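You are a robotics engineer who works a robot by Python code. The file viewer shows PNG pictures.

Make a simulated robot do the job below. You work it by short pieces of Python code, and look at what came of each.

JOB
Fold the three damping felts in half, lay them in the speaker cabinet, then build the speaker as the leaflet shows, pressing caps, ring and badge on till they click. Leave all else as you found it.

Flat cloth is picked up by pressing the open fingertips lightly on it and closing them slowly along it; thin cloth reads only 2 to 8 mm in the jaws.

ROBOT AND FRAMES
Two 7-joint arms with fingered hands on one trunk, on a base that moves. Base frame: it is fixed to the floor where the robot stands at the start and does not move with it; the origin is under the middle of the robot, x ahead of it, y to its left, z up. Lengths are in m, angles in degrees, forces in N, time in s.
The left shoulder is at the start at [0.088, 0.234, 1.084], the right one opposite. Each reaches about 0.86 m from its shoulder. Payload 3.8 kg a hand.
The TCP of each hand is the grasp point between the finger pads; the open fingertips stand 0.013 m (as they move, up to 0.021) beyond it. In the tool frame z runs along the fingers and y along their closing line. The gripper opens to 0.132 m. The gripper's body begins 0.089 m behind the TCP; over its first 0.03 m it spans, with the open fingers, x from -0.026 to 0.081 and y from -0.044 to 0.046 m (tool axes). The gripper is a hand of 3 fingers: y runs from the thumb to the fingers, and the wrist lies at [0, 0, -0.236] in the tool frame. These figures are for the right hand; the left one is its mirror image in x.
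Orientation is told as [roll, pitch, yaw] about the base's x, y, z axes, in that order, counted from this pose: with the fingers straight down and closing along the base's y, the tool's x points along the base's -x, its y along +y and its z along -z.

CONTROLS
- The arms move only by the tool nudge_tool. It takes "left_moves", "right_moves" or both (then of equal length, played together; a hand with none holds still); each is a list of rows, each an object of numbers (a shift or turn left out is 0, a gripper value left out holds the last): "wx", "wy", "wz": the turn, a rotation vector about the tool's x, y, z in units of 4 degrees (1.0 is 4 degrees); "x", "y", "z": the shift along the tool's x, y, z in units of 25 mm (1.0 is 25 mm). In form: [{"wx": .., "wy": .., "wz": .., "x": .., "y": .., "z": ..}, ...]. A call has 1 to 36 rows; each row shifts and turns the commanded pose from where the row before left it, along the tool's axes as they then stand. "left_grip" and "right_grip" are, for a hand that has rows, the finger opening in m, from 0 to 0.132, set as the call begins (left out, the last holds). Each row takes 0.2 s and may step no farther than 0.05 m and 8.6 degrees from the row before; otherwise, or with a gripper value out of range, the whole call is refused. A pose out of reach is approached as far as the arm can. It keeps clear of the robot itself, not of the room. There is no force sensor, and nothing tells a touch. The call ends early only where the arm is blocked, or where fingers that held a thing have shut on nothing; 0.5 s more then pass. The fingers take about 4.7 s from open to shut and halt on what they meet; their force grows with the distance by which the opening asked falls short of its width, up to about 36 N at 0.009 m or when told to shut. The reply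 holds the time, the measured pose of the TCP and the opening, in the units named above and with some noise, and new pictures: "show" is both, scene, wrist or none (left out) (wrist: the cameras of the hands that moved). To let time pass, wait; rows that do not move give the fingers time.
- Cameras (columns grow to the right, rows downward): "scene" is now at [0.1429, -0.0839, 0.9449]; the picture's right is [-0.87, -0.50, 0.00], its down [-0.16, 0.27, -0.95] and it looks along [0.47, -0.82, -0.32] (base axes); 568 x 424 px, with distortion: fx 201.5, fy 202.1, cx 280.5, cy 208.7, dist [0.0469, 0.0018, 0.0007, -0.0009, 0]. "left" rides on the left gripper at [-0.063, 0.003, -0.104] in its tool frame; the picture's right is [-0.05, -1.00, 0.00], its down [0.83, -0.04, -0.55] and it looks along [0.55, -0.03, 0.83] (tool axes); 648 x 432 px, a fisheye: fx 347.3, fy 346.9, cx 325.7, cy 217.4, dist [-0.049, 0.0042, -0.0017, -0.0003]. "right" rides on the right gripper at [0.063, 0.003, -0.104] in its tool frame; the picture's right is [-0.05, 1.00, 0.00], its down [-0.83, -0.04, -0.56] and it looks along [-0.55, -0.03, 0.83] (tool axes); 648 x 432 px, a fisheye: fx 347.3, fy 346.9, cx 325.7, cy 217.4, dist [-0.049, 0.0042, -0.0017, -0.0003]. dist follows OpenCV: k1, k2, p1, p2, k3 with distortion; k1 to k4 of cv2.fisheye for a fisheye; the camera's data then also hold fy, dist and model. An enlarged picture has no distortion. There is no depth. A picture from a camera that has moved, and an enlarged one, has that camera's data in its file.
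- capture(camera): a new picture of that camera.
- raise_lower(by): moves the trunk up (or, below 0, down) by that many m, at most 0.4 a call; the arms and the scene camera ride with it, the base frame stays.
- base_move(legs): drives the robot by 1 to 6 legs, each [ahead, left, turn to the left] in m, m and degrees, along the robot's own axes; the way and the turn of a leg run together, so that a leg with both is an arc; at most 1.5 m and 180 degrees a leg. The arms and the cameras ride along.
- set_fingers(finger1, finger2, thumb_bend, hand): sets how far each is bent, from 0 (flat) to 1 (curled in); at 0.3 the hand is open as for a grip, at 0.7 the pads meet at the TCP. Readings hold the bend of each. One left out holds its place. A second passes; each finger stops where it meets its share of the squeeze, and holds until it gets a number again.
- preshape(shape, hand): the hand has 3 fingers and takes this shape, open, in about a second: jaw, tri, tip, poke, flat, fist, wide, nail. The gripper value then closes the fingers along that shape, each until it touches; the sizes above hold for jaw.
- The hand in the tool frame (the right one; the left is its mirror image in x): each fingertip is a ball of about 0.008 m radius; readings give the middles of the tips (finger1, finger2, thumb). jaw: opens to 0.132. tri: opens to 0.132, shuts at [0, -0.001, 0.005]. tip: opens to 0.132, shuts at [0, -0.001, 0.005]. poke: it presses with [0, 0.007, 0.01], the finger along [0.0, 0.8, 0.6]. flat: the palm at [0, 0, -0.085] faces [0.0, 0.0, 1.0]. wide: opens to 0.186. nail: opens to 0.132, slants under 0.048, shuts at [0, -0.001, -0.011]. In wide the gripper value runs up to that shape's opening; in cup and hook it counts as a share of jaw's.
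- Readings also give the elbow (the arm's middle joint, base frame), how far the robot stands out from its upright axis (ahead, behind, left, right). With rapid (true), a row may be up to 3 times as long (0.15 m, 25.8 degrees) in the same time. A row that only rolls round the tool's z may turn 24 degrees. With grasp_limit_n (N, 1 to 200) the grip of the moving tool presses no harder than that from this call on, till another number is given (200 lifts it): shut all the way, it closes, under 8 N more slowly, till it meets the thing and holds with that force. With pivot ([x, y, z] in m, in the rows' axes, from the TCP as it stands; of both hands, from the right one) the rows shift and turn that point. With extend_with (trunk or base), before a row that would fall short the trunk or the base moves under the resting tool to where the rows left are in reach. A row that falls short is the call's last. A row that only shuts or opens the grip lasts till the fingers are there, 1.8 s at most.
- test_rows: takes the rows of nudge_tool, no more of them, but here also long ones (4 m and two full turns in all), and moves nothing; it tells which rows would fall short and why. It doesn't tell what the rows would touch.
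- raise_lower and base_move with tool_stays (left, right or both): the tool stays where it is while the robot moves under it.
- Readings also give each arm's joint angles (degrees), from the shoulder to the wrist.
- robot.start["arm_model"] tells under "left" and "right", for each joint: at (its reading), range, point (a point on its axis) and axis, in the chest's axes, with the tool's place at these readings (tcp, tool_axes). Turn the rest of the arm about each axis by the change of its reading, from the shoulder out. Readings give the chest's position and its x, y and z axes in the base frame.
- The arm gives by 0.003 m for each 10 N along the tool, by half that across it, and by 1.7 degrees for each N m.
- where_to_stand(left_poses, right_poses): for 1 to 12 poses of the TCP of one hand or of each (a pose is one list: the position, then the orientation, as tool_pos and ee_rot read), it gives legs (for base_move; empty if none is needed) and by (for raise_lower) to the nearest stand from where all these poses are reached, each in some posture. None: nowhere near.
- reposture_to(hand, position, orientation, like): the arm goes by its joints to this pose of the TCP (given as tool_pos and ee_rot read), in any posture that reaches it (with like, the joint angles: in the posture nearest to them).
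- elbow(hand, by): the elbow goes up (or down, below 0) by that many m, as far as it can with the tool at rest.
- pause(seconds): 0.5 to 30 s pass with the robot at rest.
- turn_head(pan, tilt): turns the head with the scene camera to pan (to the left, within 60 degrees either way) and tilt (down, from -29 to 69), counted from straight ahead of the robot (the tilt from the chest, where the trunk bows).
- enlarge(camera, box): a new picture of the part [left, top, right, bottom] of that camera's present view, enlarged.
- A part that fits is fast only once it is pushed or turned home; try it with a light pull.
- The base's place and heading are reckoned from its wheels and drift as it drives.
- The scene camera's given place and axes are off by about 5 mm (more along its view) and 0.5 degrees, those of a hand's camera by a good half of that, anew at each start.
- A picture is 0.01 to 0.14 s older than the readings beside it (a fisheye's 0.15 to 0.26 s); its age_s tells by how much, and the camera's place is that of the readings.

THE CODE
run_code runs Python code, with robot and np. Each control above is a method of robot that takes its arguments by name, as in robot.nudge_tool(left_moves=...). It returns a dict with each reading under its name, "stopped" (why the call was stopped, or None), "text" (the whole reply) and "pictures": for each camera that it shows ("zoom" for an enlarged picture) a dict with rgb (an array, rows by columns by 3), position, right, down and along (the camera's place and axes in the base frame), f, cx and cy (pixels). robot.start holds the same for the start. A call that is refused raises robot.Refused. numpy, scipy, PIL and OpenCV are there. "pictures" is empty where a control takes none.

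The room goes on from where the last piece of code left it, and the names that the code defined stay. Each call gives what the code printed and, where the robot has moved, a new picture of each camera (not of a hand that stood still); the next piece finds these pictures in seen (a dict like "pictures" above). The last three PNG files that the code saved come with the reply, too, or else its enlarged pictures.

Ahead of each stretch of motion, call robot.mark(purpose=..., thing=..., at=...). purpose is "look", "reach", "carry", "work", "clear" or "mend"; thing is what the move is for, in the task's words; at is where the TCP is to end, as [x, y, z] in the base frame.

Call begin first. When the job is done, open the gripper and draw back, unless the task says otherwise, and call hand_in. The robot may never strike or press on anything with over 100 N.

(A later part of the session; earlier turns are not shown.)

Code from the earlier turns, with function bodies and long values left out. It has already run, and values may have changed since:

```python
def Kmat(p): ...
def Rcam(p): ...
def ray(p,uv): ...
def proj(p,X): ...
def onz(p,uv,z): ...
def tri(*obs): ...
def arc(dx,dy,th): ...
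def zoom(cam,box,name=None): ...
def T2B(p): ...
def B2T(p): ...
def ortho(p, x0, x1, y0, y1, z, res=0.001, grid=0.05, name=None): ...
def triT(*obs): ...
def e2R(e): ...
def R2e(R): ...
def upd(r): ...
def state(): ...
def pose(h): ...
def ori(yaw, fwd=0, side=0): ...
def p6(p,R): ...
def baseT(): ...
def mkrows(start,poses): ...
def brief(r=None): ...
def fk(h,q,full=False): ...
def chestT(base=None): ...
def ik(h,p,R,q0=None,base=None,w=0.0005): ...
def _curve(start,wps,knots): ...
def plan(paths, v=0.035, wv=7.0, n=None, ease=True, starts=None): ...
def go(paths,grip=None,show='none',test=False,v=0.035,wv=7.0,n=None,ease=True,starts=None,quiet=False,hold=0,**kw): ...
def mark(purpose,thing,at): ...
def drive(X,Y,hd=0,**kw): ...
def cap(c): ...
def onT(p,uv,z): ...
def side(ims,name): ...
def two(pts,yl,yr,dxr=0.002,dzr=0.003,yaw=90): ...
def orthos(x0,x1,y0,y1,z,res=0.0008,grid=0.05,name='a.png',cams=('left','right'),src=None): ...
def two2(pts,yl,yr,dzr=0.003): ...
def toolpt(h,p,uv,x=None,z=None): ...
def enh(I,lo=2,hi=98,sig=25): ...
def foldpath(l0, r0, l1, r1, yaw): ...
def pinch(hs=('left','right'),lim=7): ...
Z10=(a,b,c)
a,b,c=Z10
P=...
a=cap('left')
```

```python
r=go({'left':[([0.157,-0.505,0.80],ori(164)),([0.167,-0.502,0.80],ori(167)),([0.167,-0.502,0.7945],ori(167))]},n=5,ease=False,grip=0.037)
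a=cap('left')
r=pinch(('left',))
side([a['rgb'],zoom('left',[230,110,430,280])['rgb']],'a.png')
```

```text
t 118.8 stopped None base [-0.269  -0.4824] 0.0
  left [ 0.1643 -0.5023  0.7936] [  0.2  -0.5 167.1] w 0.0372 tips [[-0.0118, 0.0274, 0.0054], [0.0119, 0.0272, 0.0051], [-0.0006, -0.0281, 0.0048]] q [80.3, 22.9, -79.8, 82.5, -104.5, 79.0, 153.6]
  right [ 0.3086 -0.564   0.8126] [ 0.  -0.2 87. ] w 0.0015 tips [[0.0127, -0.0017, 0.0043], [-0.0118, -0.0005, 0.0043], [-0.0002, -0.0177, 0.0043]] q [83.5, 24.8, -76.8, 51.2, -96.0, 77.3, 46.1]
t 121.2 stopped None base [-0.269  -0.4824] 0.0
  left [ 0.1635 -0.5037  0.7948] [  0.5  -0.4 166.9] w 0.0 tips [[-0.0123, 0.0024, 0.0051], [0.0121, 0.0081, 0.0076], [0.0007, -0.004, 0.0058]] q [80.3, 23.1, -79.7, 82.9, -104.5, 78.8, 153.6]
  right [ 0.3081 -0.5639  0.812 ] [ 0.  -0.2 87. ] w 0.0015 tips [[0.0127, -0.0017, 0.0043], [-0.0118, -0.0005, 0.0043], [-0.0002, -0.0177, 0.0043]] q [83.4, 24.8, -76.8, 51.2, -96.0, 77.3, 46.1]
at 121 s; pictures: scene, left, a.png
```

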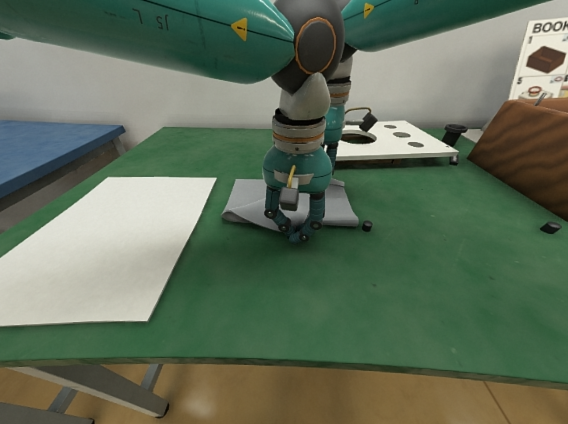

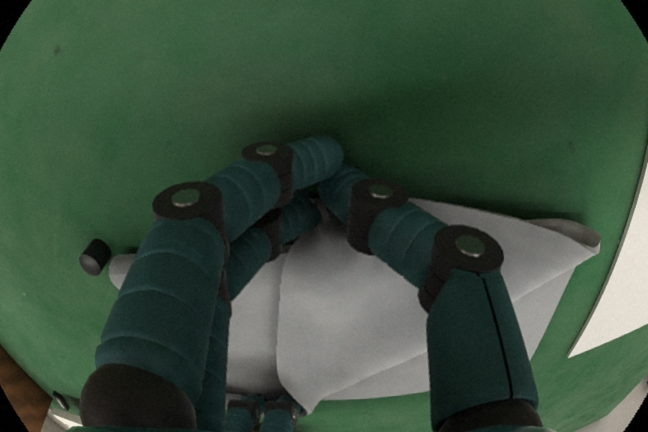

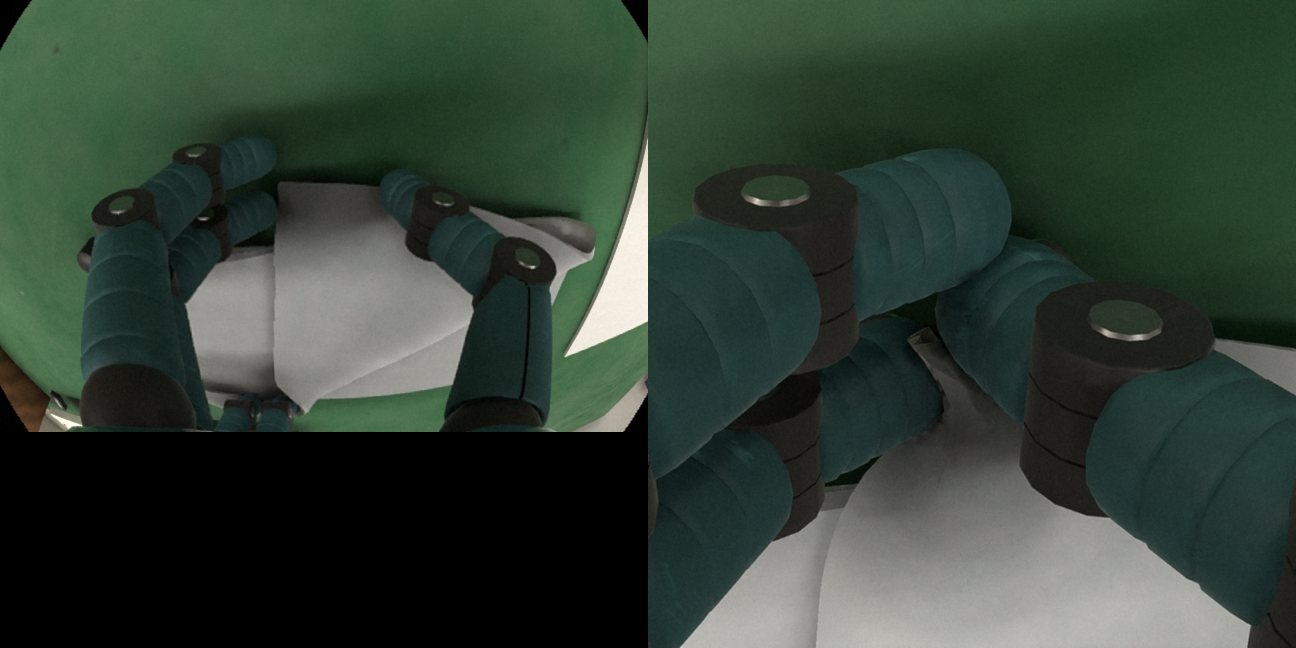

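```python
r=go({'left':[([0.172,-0.499,0.82],ori(164)),([0.192,-0.488,0.85],ori(155))]},v=0.01,grip=0.0,grasp_limit_n=10)
```

```text
t 123.1 stopped None base [-0.269  -0.4824] 0.0
  left [ 0.1924 -0.4863  0.8482] [ -0.6  -0.2 155.1] w 0.0 tips [[-0.0118, 0.0024, 0.0041], [0.0123, 0.0068, 0.0071], [0.0007, -0.004, 0.0058]] q [86.0, 26.7, -78.3, 82.5, -98.8, 81.9, 138.5]
  right [ 0.3084 -0.5638  0.8123] [ 0.  -0.2 87. ] w 0.0015 tips [[0.0127, -0.0017, 0.0043], [-0.0118, -0.0005, 0.0043], [-0.0002, -0.0177, 0.0043]] q [83.4, 24.7, -76.8, 51.2, -96.0, 77.3, 46.1]
at 123 s; pictures: scene, left
```

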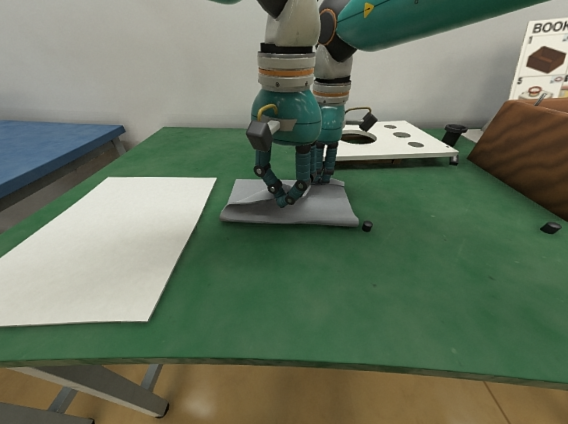

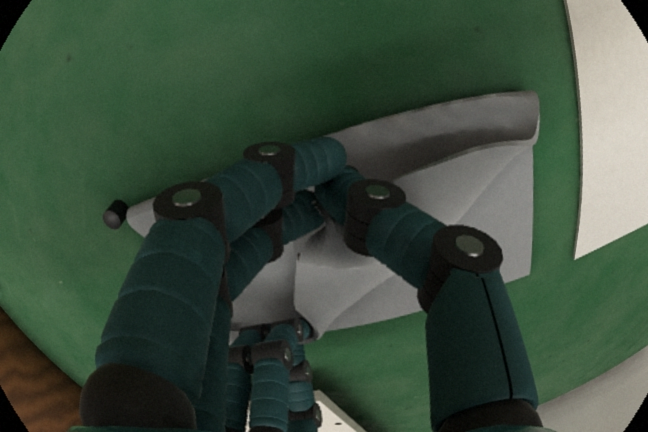

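```python
mark('work','grey damping felt',[0.34,-0.376,0.808])
r=go({'left':[([0.232,-0.462,0.882],ori(142)),([0.285,-0.424,0.880],ori(125)),([0.325,-0.392,0.845],ori(112,2)),([0.340,-0.377,0.812],ori(105,3))]},v=0.012)
le,ri=orthos(0.1,0.42,-0.68,-0.30,0.784)
```

```text
t 127.7 stopped None base [-0.269  -0.4824] 0.0
  left [ 0.3392 -0.3775  0.811 ] [ -2.6   0.9 104.9] w 0.0 tips [[-0.0118, 0.0024, 0.0041], [0.0123, 0.0068, 0.0071], [0.0007, -0.004, 0.0058]] q [84.1, 23.7, -77.6, 43.4, -95.3, 74.3, 51.7]
  right [ 0.3085 -0.5636  0.8122] [ 0.  -0.2 87. ] w 0.0015 tips [[0.0127, -0.0017, 0.0043], [-0.0118, -0.0005, 0.0043], [-0.0002, -0.0177, 0.0043]] q [83.4, 24.7, -76.8, 51.2, -96.0, 77.3, 46.1]
at 128 s; pictures: scene, left, a.png
```

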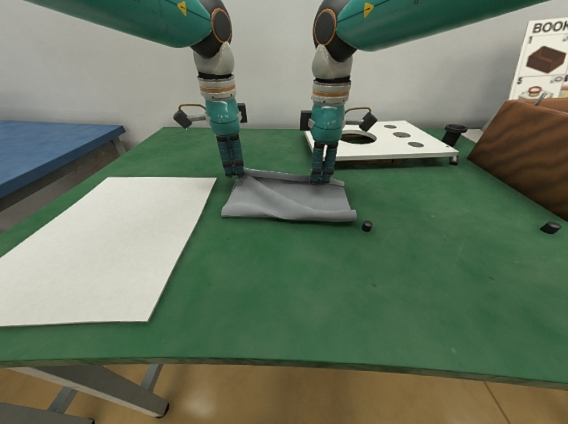

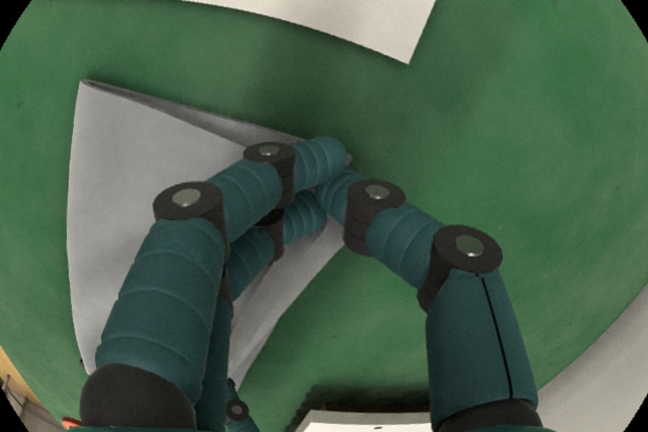

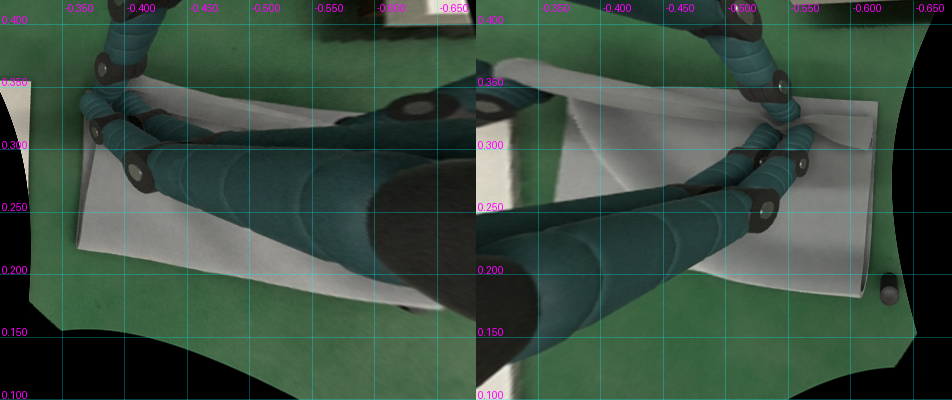

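```python
a=zoom('scene',[210,140,370,240]);b=zoom('right',[220,200,560,432]);c=zoom('left',[60,40,400,260]);side([a['rgb'],b['rgb'],c['rgb']],'a.png')
```

```text
at 128 s; pictures: a.png
```

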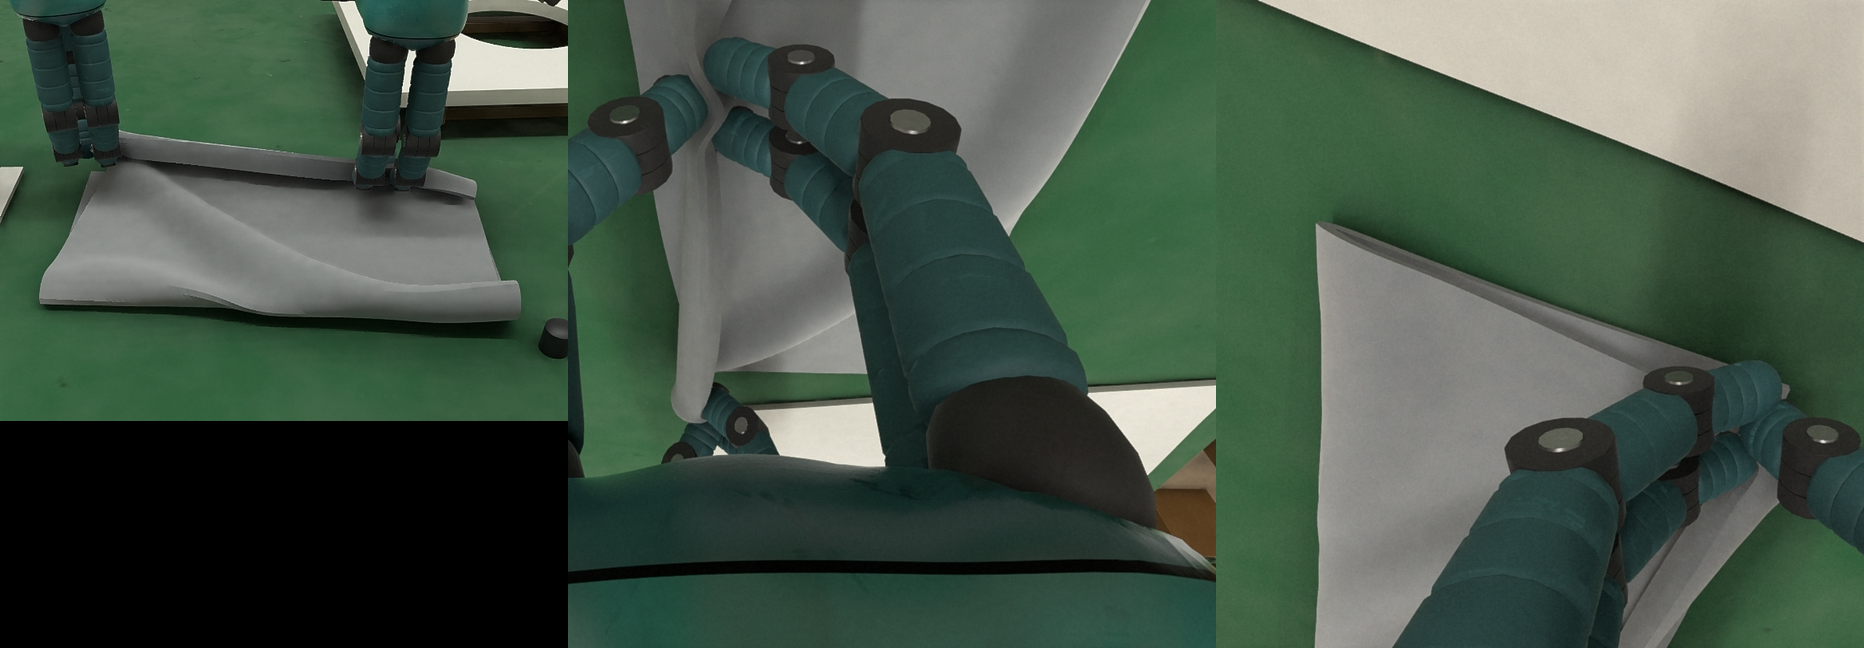

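```python
mark('mend','grey damping felt',[0.19,-0.375,0.93])
r=go({'left':[([0.28,-0.378,0.885],ori(100)),([0.185,-0.376,0.925],ori(95))],'right':[([0.265,-0.561,0.875],ori(87)),([0.175,-0.556,0.917],ori(87))]},v=0.014)
a=zoom('scene',[190,110,390,250],'b.png')
le,ri=orthos(0.1,0.42,-0.68,-0.30,0.783)
```

```text
t 131.4 stopped None base [-0.269  -0.4824] 0.0
  left [ 0.1849 -0.3758  0.9251] [ 0.1  0.1 95.4] w 0.0 tips [[-0.0118, 0.0024, 0.0041], [0.0123, 0.0068, 0.0071], [0.0007, -0.004, 0.0058]] q [87.6, 48.4, -74.2, 100.2, -91.3, 85.5, 75.3]
  right [ 0.175  -0.5569  0.9169] [ 0.1  0.3 87.1] w 0.0015 tips [[0.0127, -0.0017, 0.0043], [-0.0118, -0.0005, 0.0043], [-0.0002, -0.0177, 0.0043]] q [87.2, 43.4, -73.6, 99.7, -93.4, 86.8, 76.9]
at 132 s; pictures: scene, right, left, b.png, a.png
```

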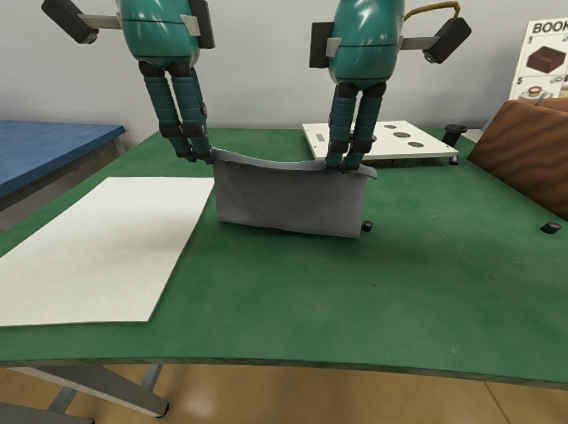

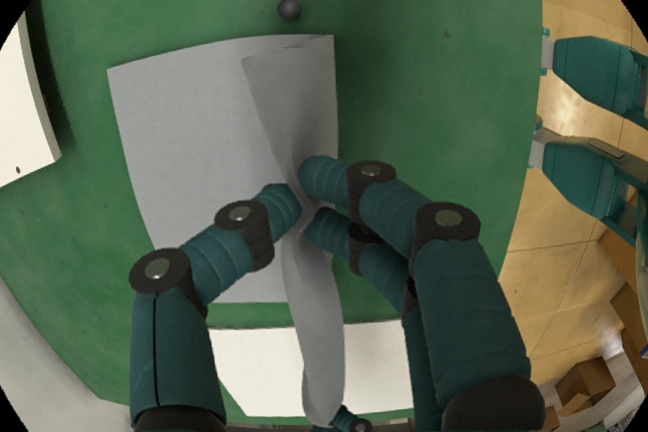

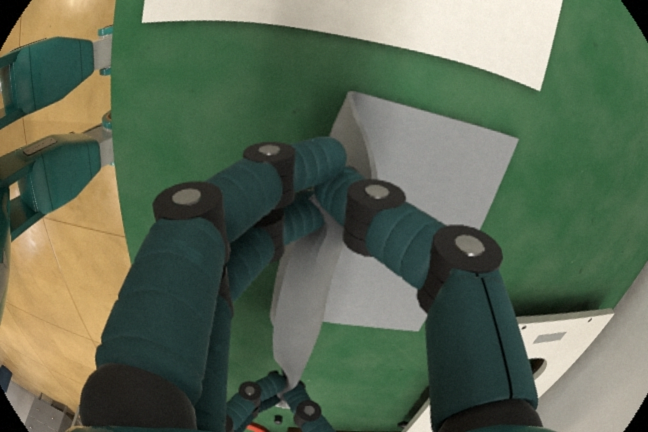

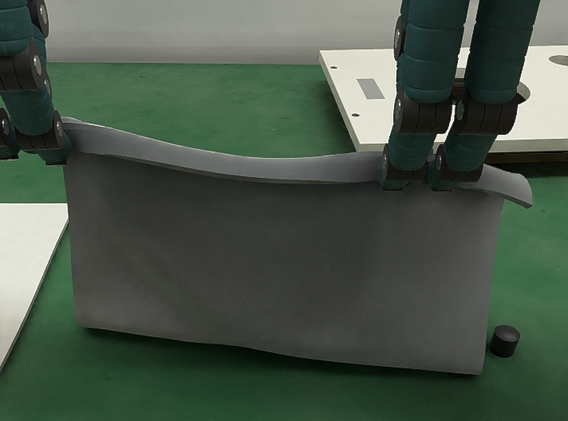

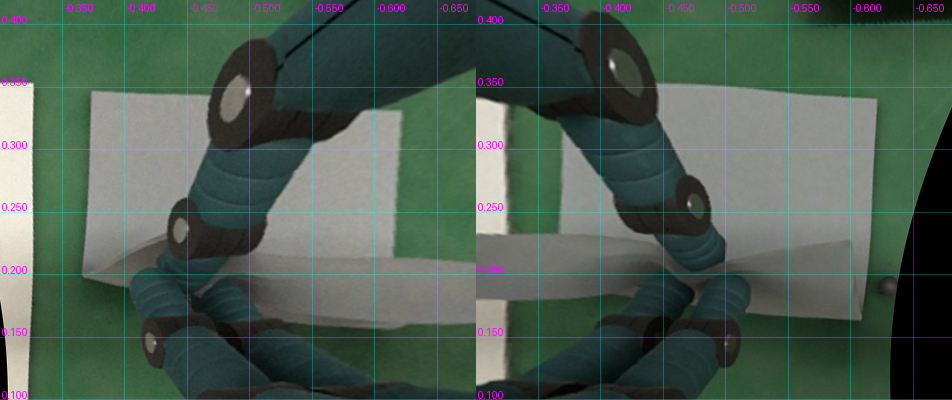

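```python
mark('work','grey damping felt',[0.296,-0.379,0.808])
r=go({'left':[([0.245,-0.377,0.875],ori(92)),([0.296,-0.379,0.809],ori(90))],'right':[([0.252,-0.561,0.872],ori(87)),([0.309,-0.565,0.810],ori(87))]},v=0.015)
a=zoom('scene',[200,130,380,250],'b.png')
r=go({'left':[([0.318,-0.383,0.803],ori(88,1)),([0.338,-0.388,0.805],ori(87,3))],'right':[([0.328,-0.565,0.806],ori(87,1)),([0.346,-0.565,0.809],ori(87,3))]},n=7,grip=0.036,quiet=True)
r=go({'left':[([0.336,-0.40,0.835],ori(87,3)),([0.325,-0.433,0.85],ori(87,0))],'right':[([0.342,-0.563,0.838],ori(87,3)),([0.322,-0.557,0.853],ori(87,0))]},v=0.02)
le,ri=orthos(0.1,0.42,-0.68,-0.30,0.785)
```

```text
t 135.8 stopped None base [-0.269  -0.4824] 0.0
  left [ 0.2962 -0.3795  0.809 ] [-0.1  0.1 89.8] w 0.0 tips [[-0.0118, 0.0024, 0.0041], [0.0123, 0.0068, 0.0071], [0.0007, -0.004, 0.0058]] q [82.3, 29.9, -78.2, 59.1, -95.9, 76.2, 45.8]
  right [ 0.3094 -0.5643  0.8103] [-0.3 -0.3 87. ] w 0.0015 tips [[0.0127, -0.0017, 0.0043], [-0.0118, -0.0005, 0.0043], [-0.0002, -0.0177, 0.0043]] q [83.1, 24.7, -76.6, 51.2, -96.5, 77.0, 46.1]
t 139.1 stopped None base [-0.269  -0.4824] 0.0
  left [ 0.3251 -0.4324  0.8497] [-0.2 -0.3 86.9] w 0.0369 tips [[-0.0128, 0.0251, 0.0052], [0.0114, 0.0258, 0.0054], [0.0, -0.0277, 0.0044]] q [89.1, 18.3, -76.8, 40.9, -93.3, 80.3, 37.2]
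  right [ 0.322  -0.5574  0.8521] [ 0.   0.1 87. ] w 0.0357 tips [[0.0114, 0.0261, 0.0049], [-0.0118, 0.0259, 0.0047], [0.0002, -0.0278, 0.0035]] q [87.4, 23.6, -75.4, 47.6, -94.4, 81.0, 44.2]
at 139 s; pictures: scene, right, left, b.png, a.png
```

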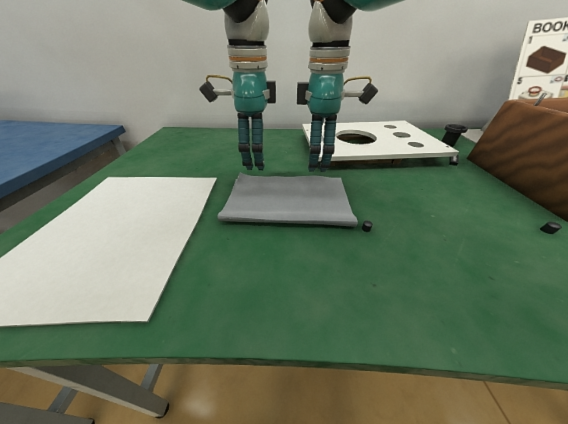

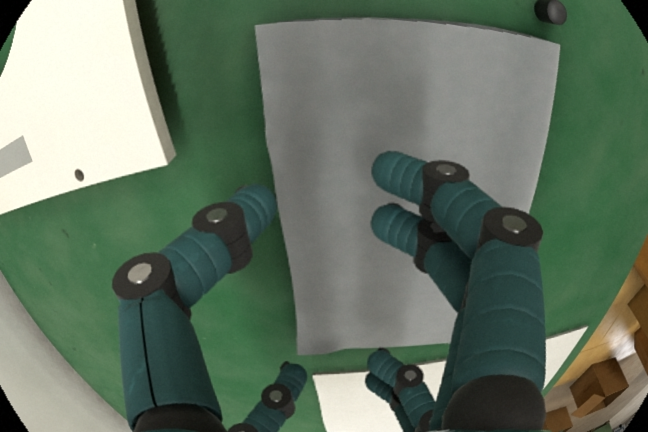

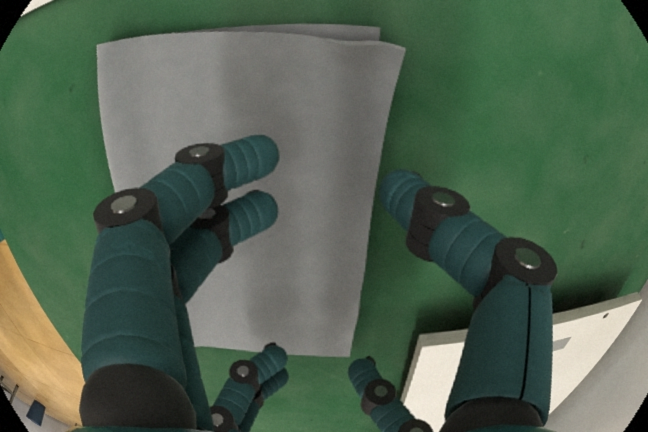

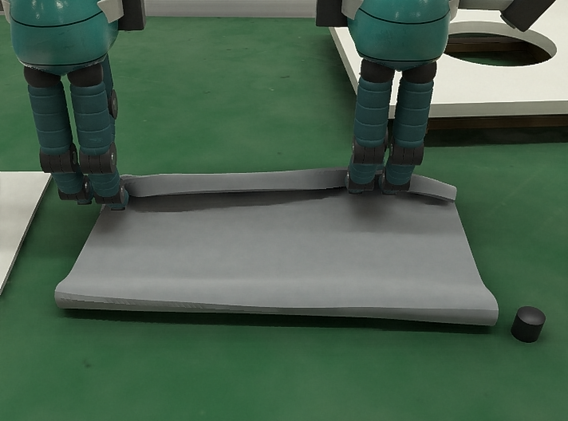

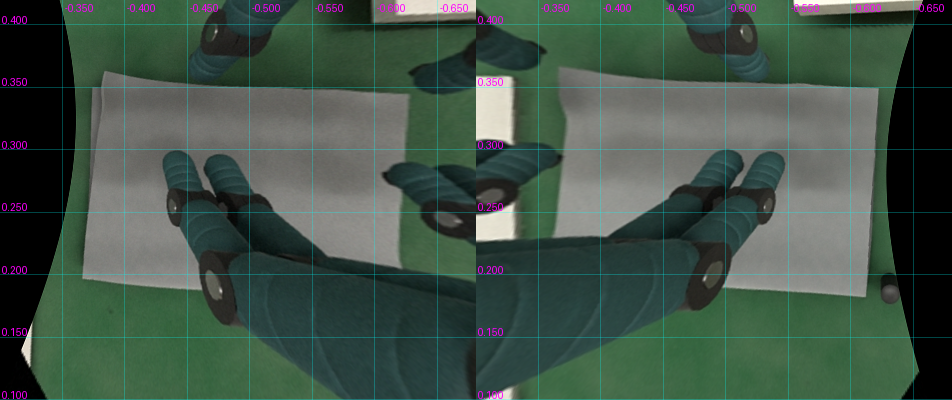

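```python
mark('reach','grey damping felt',[0.336,-0.436,0.794])
P={'left':[([0.336,-0.436,0.815],ori(87,-4)),([0.336,-0.436,0.7925],ori(87,-5))],'right':[([0.335,-0.558,0.818],ori(87,-4)),([0.335,-0.558,0.7955],ori(87,-5))]}
t=go(P,v=0.015,test=True)
if 'every row' in t['text']:
    r=go(P,v=0.015,grip=0.04)
    a=zoom('left',[230,110,430,280]);b=zoom('right',[230,110,430,280]);side([a['rgb'],b['rgb']],'a.png')
```

```text
6 rows: left hand would fall short: row 3, 4, 5 (row 3: the arm is stretched; short by 0.007 m and 1.0 degrees; the last pose is in reach with the trunk moved by -0.1 m; with extend_with the robot looks for a place from which the rows are in reach)
right hand would fall short: row 4, 5 (row 4: the arm is stretched; short by 0.008 m and 1.0 degrees; the last pose is in reach with the trunk moved by -0.1 m; with extend_with the robot looks for a place from which the rows are in reach)
left fingertips at the last pose, as now bent (base frame): [[0.544, -0.932, 0.79], [0.534, -0.953, 0.79], [0.588, -0.962, 0.786]]
right fingertips at the last pose, as now bent (base frame): [[0.493, -1.067, 0.793], [0.502, -1.045, 0.793], [0.547, -1.076, 0.789]]
at 139 s; pictures: scene
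```

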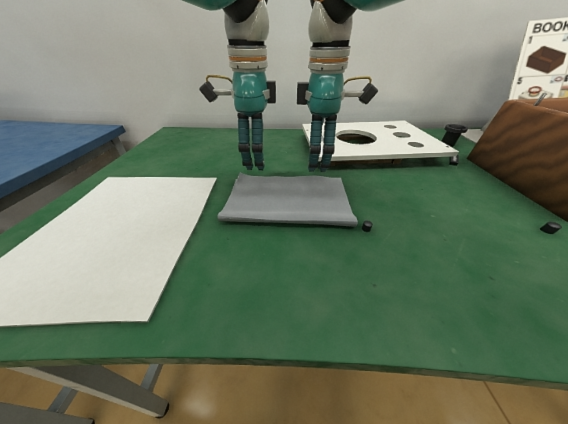

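```python
r=upd(robot.raise_lower(by=-0.035));brief();print(r['chest position'],B2T(r['chest position']))
P={'left':[([0.336,-0.436,0.806],ori(87,-4)),([0.336,-0.436,0.7925],ori(87,-5))],'right':[([0.335,-0.558,0.809],ori(87,-4)),([0.335,-0.558,0.7955],ori(87,-5))]}
t=go(P,v=0.01,test=True)
if 'every row' in t['text']:
    r=go(P,v=0.01,grip=0.04)
    a=zoom('left',[230,110,430,280]);b=zoom('right',[230,110,430,280]);side([a['rgb'],b['rgb']],'a.png')
```

```text
t 140.2 stopped None base [-0.2691 -0.4824] 0.0
  left [ 0.3251 -0.4321  0.8159] [-0.  -0.3 87. ] w 0.0369 tips [[-0.0128, 0.0251, 0.0052], [0.0114, 0.0258, 0.0054], [0.0, -0.0277, 0.0044]] q [96.4, 27.3, -78.3, 56.4, -93.3, 80.2, 46.3]
  right [ 0.3219 -0.5568  0.8185] [-0.2  0.1 87.1] w 0.0357 tips [[0.0114, 0.0261, 0.0049], [-0.0118, 0.0259, 0.0047], [0.0002, -0.0278, 0.0035]] q [94.4, 31.9, -76.3, 61.6, -94.9, 81.1, 52.5]
[-0.0094, -0.802, 1.1448] [-0.2538 -0.4816  1.1448]
5 rows: every row is in reach
left fingertips at the last pose, as now bent (base frame): [[0.544, -0.932, 0.788], [0.534, -0.954, 0.789], [0.588, -0.963, 0.785]]
right fingertips at the last pose, as now bent (base frame): [[0.493, -1.068, 0.792], [0.502, -1.046, 0.791], [0.546, -1.077, 0.788]]
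t 141.6 stopped None base [-0.269  -0.4824] 0.0
  left [ 0.3364 -0.4363  0.7956] [ 4.5  0.5 87. ] w 0.0408 tips [[-0.0123, 0.0279, 0.0049], [0.0125, 0.0283, 0.005], [-0.0004, -0.0295, 0.0033]] q [96.2, 17.9, -77.4, 35.6, -90.0, 82.1, 34.0]
  right [ 0.3352 -0.5579  0.7991] [ 5.   0.2 87.1] w 0.0402 tips [[0.0122, 0.028, 0.0051], [-0.0131, 0.0274, 0.0051], [0.0004, -0.029, 0.0037]] q [94.5, 23.6, -75.7, 42.2, -91.4, 83.4, 40.5]
at 142 s; pictures: scene, right, left, a.png
```

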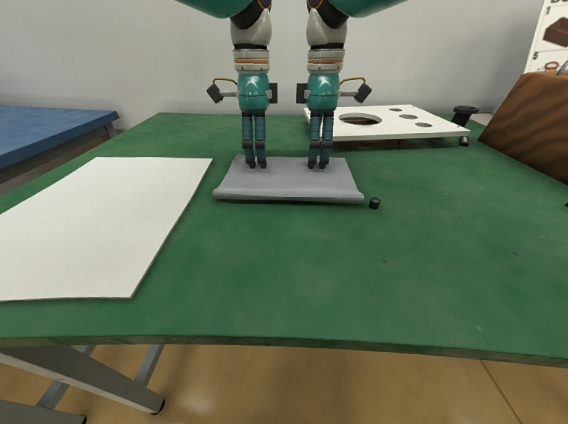

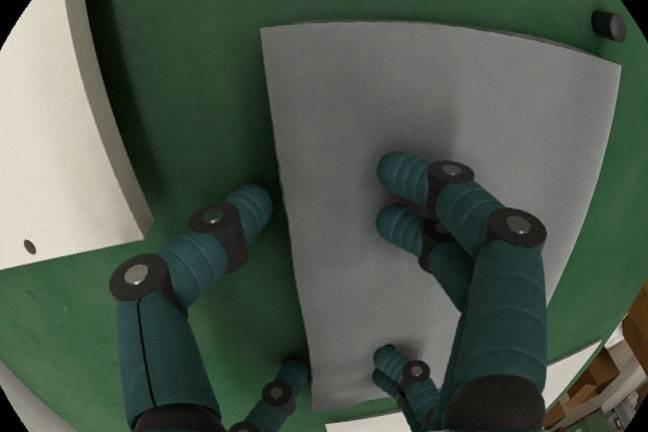

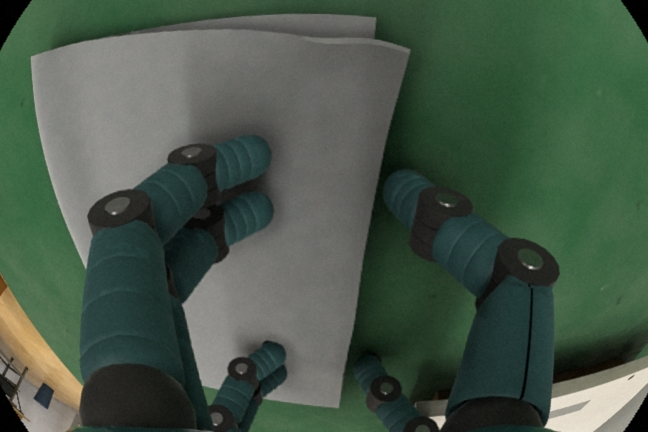

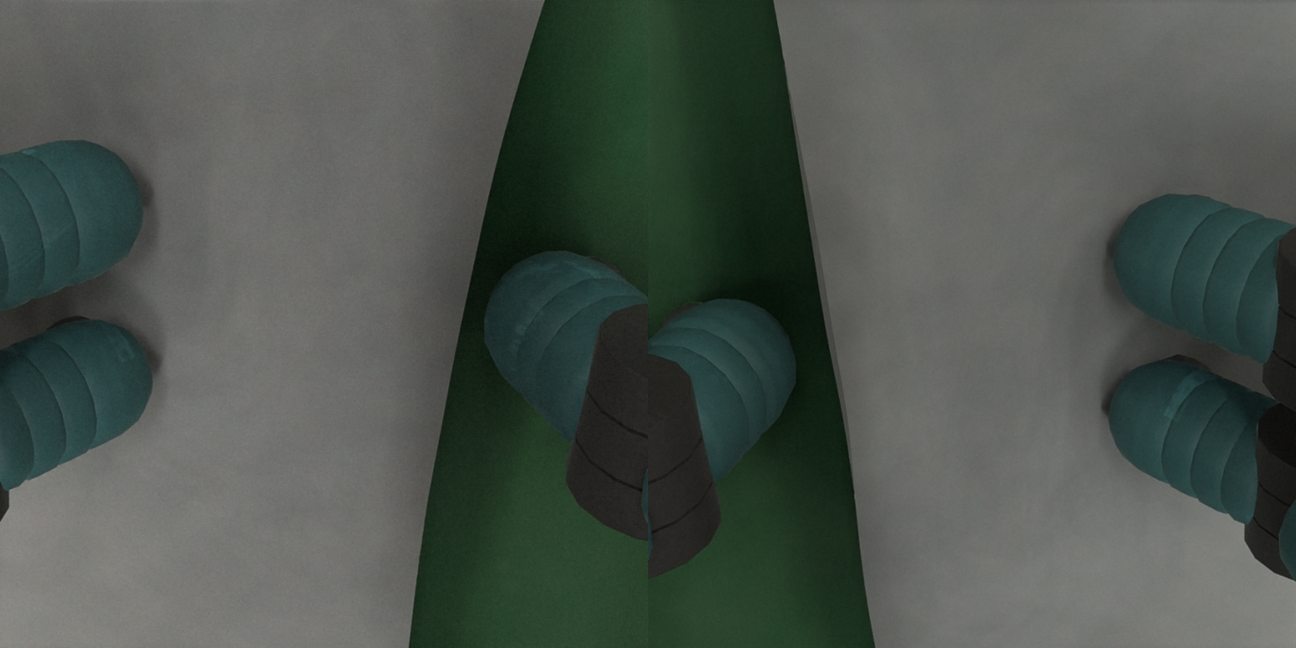

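```python
pl,_=pose('left');pr,_=pose('right')
r=go({'left':[(pl+[-0.002,0,-0.0012],ori(87,-8.5))],'right':[(pr+[-0.003,0,-0.001],ori(87,-8.5))]},n=2,ease=False)
r=pinch()
a=zoom('left',[230,0,460,260]);b=zoom('right',[200,0,430,260]);side([a['rgb'],b['rgb']],'a.png')
```

```text
t 142.6 stopped None base [-0.2689 -0.4823] 0.0
  left [ 0.3377 -0.4363  0.797 ] [ 7.8  0.4 87.2] w 0.0405 tips [[-0.0124, 0.0281, 0.0048], [0.0116, 0.028, 0.0061], [0.0002, -0.029, 0.0031]] q [98.5, 8.4, -76.5, 14.5, -87.9, 85.6, 22.6]
  right [ 0.3352 -0.5579  0.8001] [ 7.6  0.4 86.9] w 0.0408 tips [[0.0122, 0.028, 0.0051], [-0.0131, 0.0274, 0.0051], [0.0004, -0.029, 0.0037]] q [95.5, 20.0, -75.3, 33.9, -89.8, 85.8, 36.0]
t 145.9 stopped None base [-0.269  -0.4824] 0.0
  left [ 0.3337 -0.4364  0.7962] [ 8.7  0.5 87.1] w 0.0144 tips [[-0.0128, 0.0027, 0.0043], [0.0119, 0.001, 0.0039], [0.0003, -0.0231, 0.0023]] q [98.4, 8.2, -76.4, 14.3, -87.6, 86.4, 22.4]
  right [ 0.3321 -0.5572  0.7992] [ 8.5  0.4 87. ] w 0.0015 tips [[0.0121, 0.0074, 0.0045], [-0.0116, 0.0085, 0.005], [-0.0007, -0.01, 0.0043]] q [95.5, 19.5, -75.2, 33.0, -89.4, 86.5, 35.4]
at 146 s; pictures: scene, right, left, a.png
```

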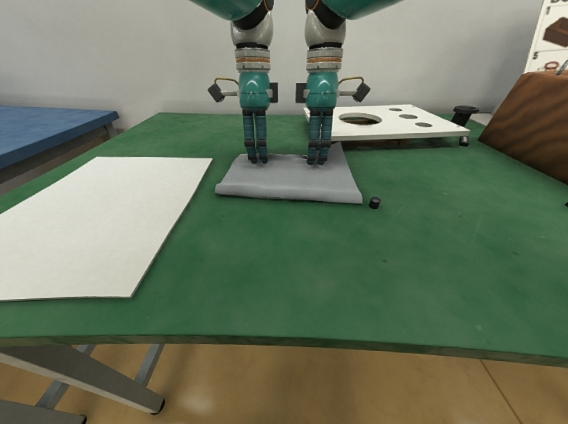

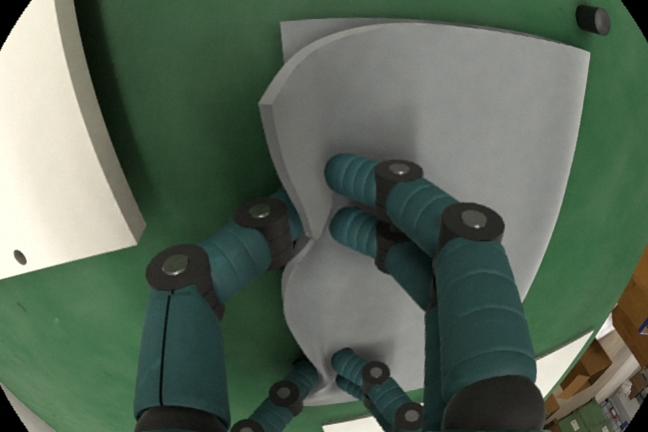

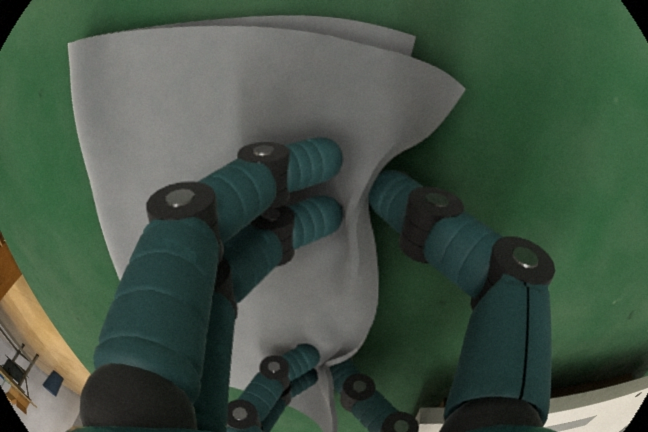

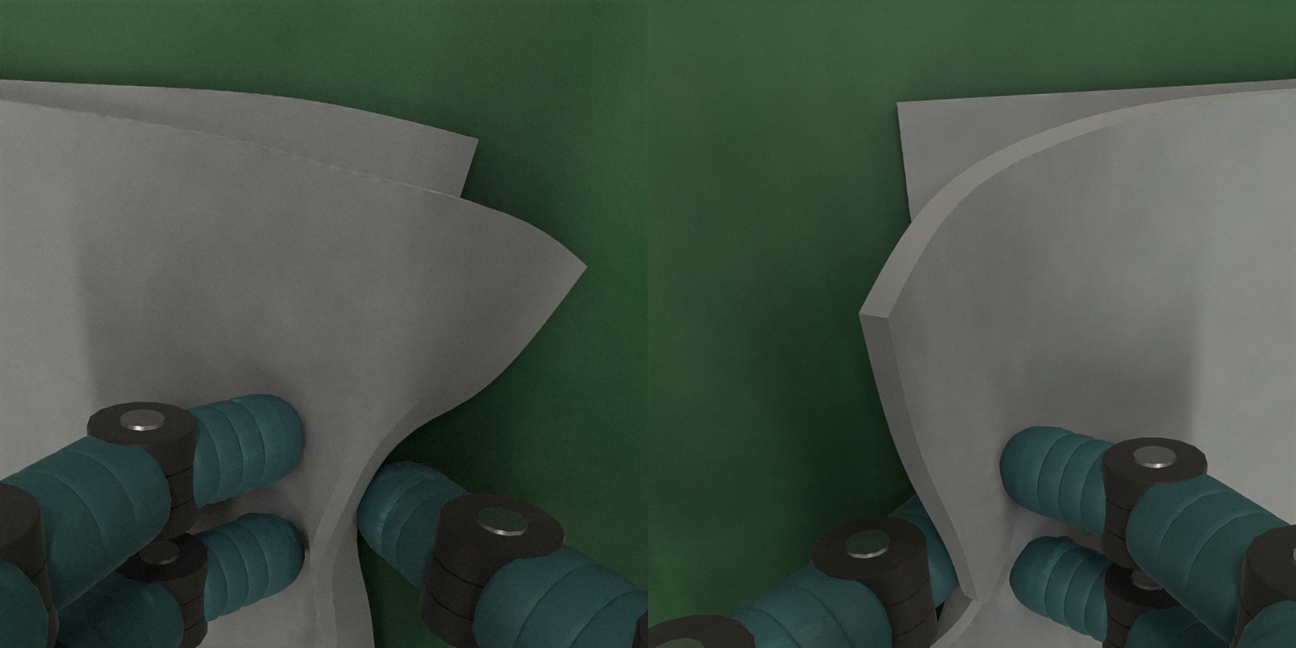

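```python
mark('mend','grey damping felt',[0.205,-0.425,0.85])
r=go({'left':[([0.342,-0.436,0.803],ori(87,-2)),([0.355,-0.436,0.806],ori(87,2))],'right':[([0.340,-0.557,0.806],ori(87,-2)),([0.353,-0.557,0.809],ori(87,2))]},n=6,grip=0.04,quiet=True)
r=go({'left':[([0.35,-0.436,0.845],ori(87,3)),([0.225,-0.428,0.865],ori(87,3))],'right':[([0.348,-0.557,0.848],ori(87,3)),([0.22,-0.551,0.868],ori(87,3))]},v=0.025)
le,ri=orthos(0.1,0.42,-0.68,-0.30,0.786)
```

```text
t 151.4 stopped None base [-0.269  -0.4824] 0.0
  left [ 0.2247 -0.4283  0.8645] [-3.  -0.1 87. ] w 0.0399 tips [[-0.0121, 0.0283, 0.0047], [0.0118, 0.0287, 0.0052], [0.0008, -0.0287, 0.0041]] q [98.0, 42.5, -78.7, 95.4, -95.3, 81.5, 71.2]
  right [ 0.2206 -0.5512  0.8671] [-3.  -0.4 86.9] w 0.0405 tips [[0.0112, 0.0284, 0.0049], [-0.0121, 0.0271, 0.0046], [0.0001, -0.0286, 0.0042]] q [95.2, 45.0, -75.4, 98.2, -96.8, 83.6, 76.9]
at 151 s; pictures: scene, right, left, a.png
```

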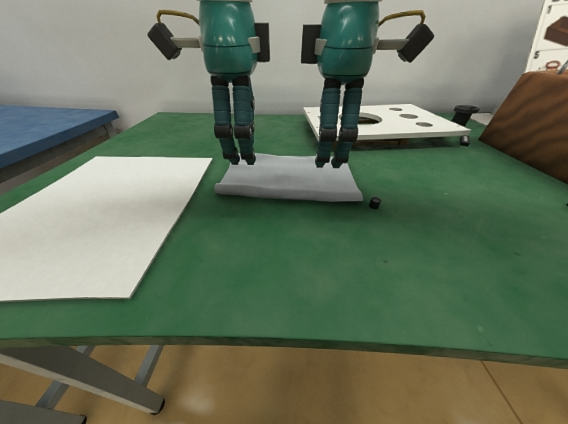

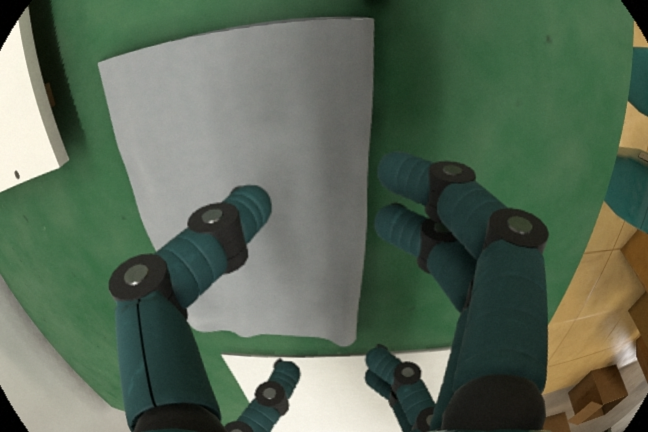

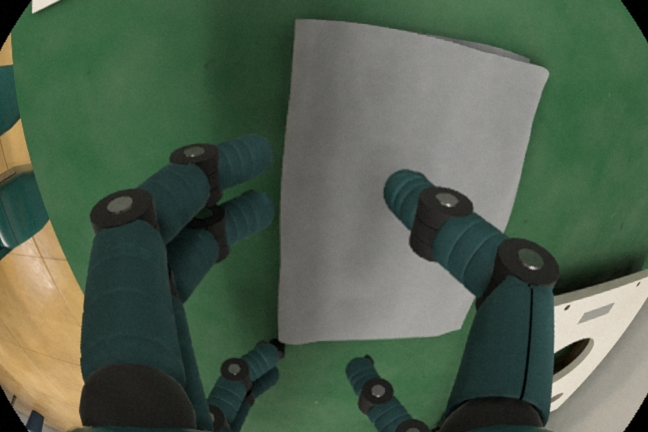

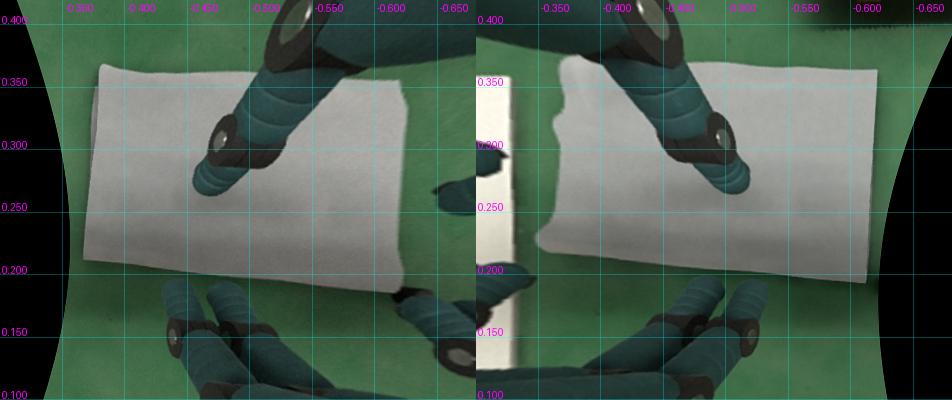

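```python
mark('reach','grey damping felt',[0.216,-0.43,0.794])
r=go({'left':[([0.216,-0.430,0.82],ori(85,4)),([0.216,-0.430,0.7932],ori(85,4))],'right':[([0.210,-0.553,0.823],ori(85,4)),([0.210,-0.553,0.7962],ori(85,4))]},v=0.018,grip=0.031)
r=pinch()
a=zoom('left',[230,0,460,260]);b=zoom('right',[200,0,430,260]);side([a['rgb'],b['rgb']],'a.png')
```

```text
t 153.1 stopped None base [-0.269  -0.4824] 0.0
  left [ 0.2161 -0.4302  0.7946] [-4.2 -0.1 85.1] w 0.03 tips [[-0.0116, 0.0232, 0.0044], [0.012, 0.0229, 0.005], [-0.0003, -0.0224, 0.005]] q [92.0, 39.7, -82.5, 94.6, -103.1, 75.6, 71.6]
  right [ 0.2105 -0.5524  0.7981] [-4.4 -0.4 85.3] w 0.0339 tips [[0.0119, 0.0233, 0.0049], [-0.0119, 0.0251, 0.0047], [0.0006, -0.0251, 0.0026]] q [89.0, 42.9, -79.2, 98.3, -105.2, 78.1, 80.8]
t 155.3 stopped None base [-0.2689 -0.4823] 0.0
  left [ 0.2175 -0.4305  0.7952] [-4.4 -0.1 85.1] w 0.0045 tips [[-0.0117, 0.0011, 0.0037], [0.0118, 0.0005, 0.0048], [0.0002, -0.0182, 0.0043]] q [92.1, 39.8, -82.5, 94.7, -103.3, 75.6, 71.6]
  right [ 0.2122 -0.5524  0.799 ] [-4.7 -0.5 85.3] w 0.0084 tips [[0.0119, 0.0017, 0.0048], [-0.0116, 0.0022, 0.0055], [-0.0006, -0.0228, 0.004]] q [89.1, 43.0, -79.1, 98.4, -105.4, 78.1, 80.9]
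at 155 s; pictures: scene, right, left, a.png
```

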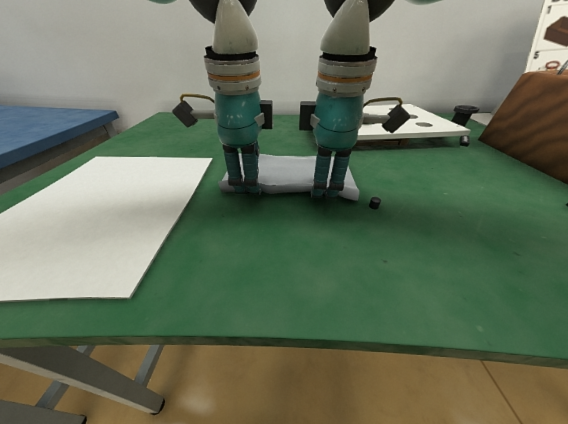

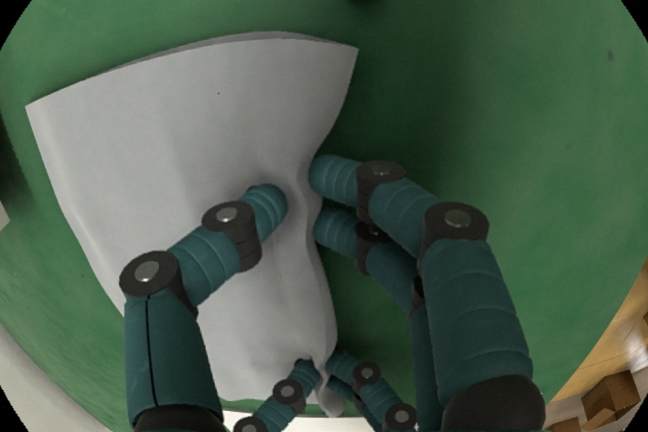

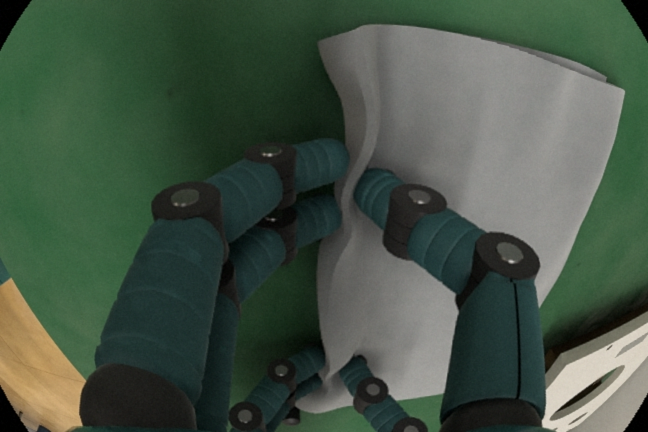

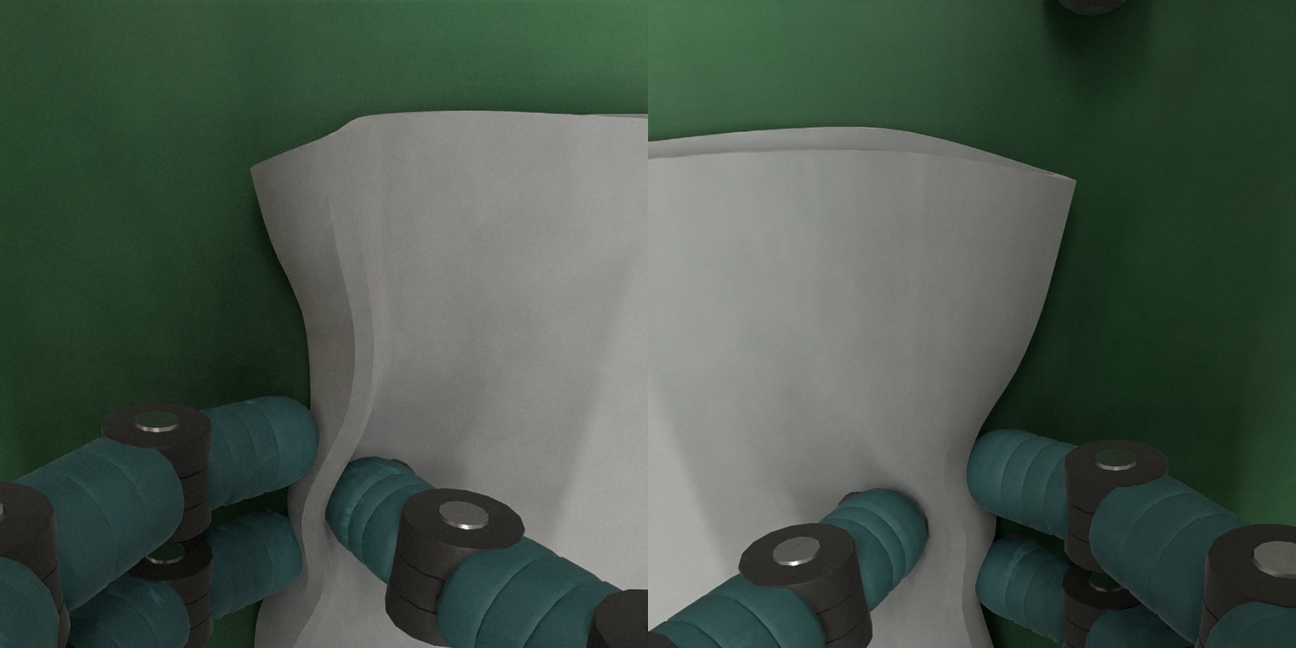

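```python
mark('carry','grey damping felt',[0.366,-1.097,0.832])
r=go({'left':[([0.225,-0.431,0.84],ori(86,4)),([0.245,-0.431,0.885],ori(88,4))],'right':[([0.221,-0.552,0.843],ori(85,4)),([0.243,-0.552,0.888],ori(85,4))]},v=0.012,grip=0.0,grasp_limit_n=9)
a=zoom('left',[230,0,460,260]);b=zoom('right',[200,0,430,260]);side([a['rgb'],b['rgb']],'a.png')
```

```text
t 157.7 stopped None base [-0.269  -0.4824] 0.0
  left [ 0.2446 -0.4312  0.8835] [-3.8 -0.4 87.9] w 0.0024 tips [[-0.0119, 0.0001, 0.0041], [0.0118, 0.0002, 0.0039], [0.0004, -0.0165, 0.0045]] q [99.5, 41.3, -77.1, 91.1, -94.5, 83.6, 69.2]
  right [ 0.2421 -0.5518  0.8848] [-3.6 -0.1 85.1] w 0.0057 tips [[0.0118, 0.0017, 0.0037], [-0.0124, 0.001, 0.004], [0.0001, -0.0214, 0.0036]] q [96.6, 44.1, -73.8, 93.7, -96.0, 85.6, 75.3]
at 158 s; pictures: scene, right, left, a.png
```

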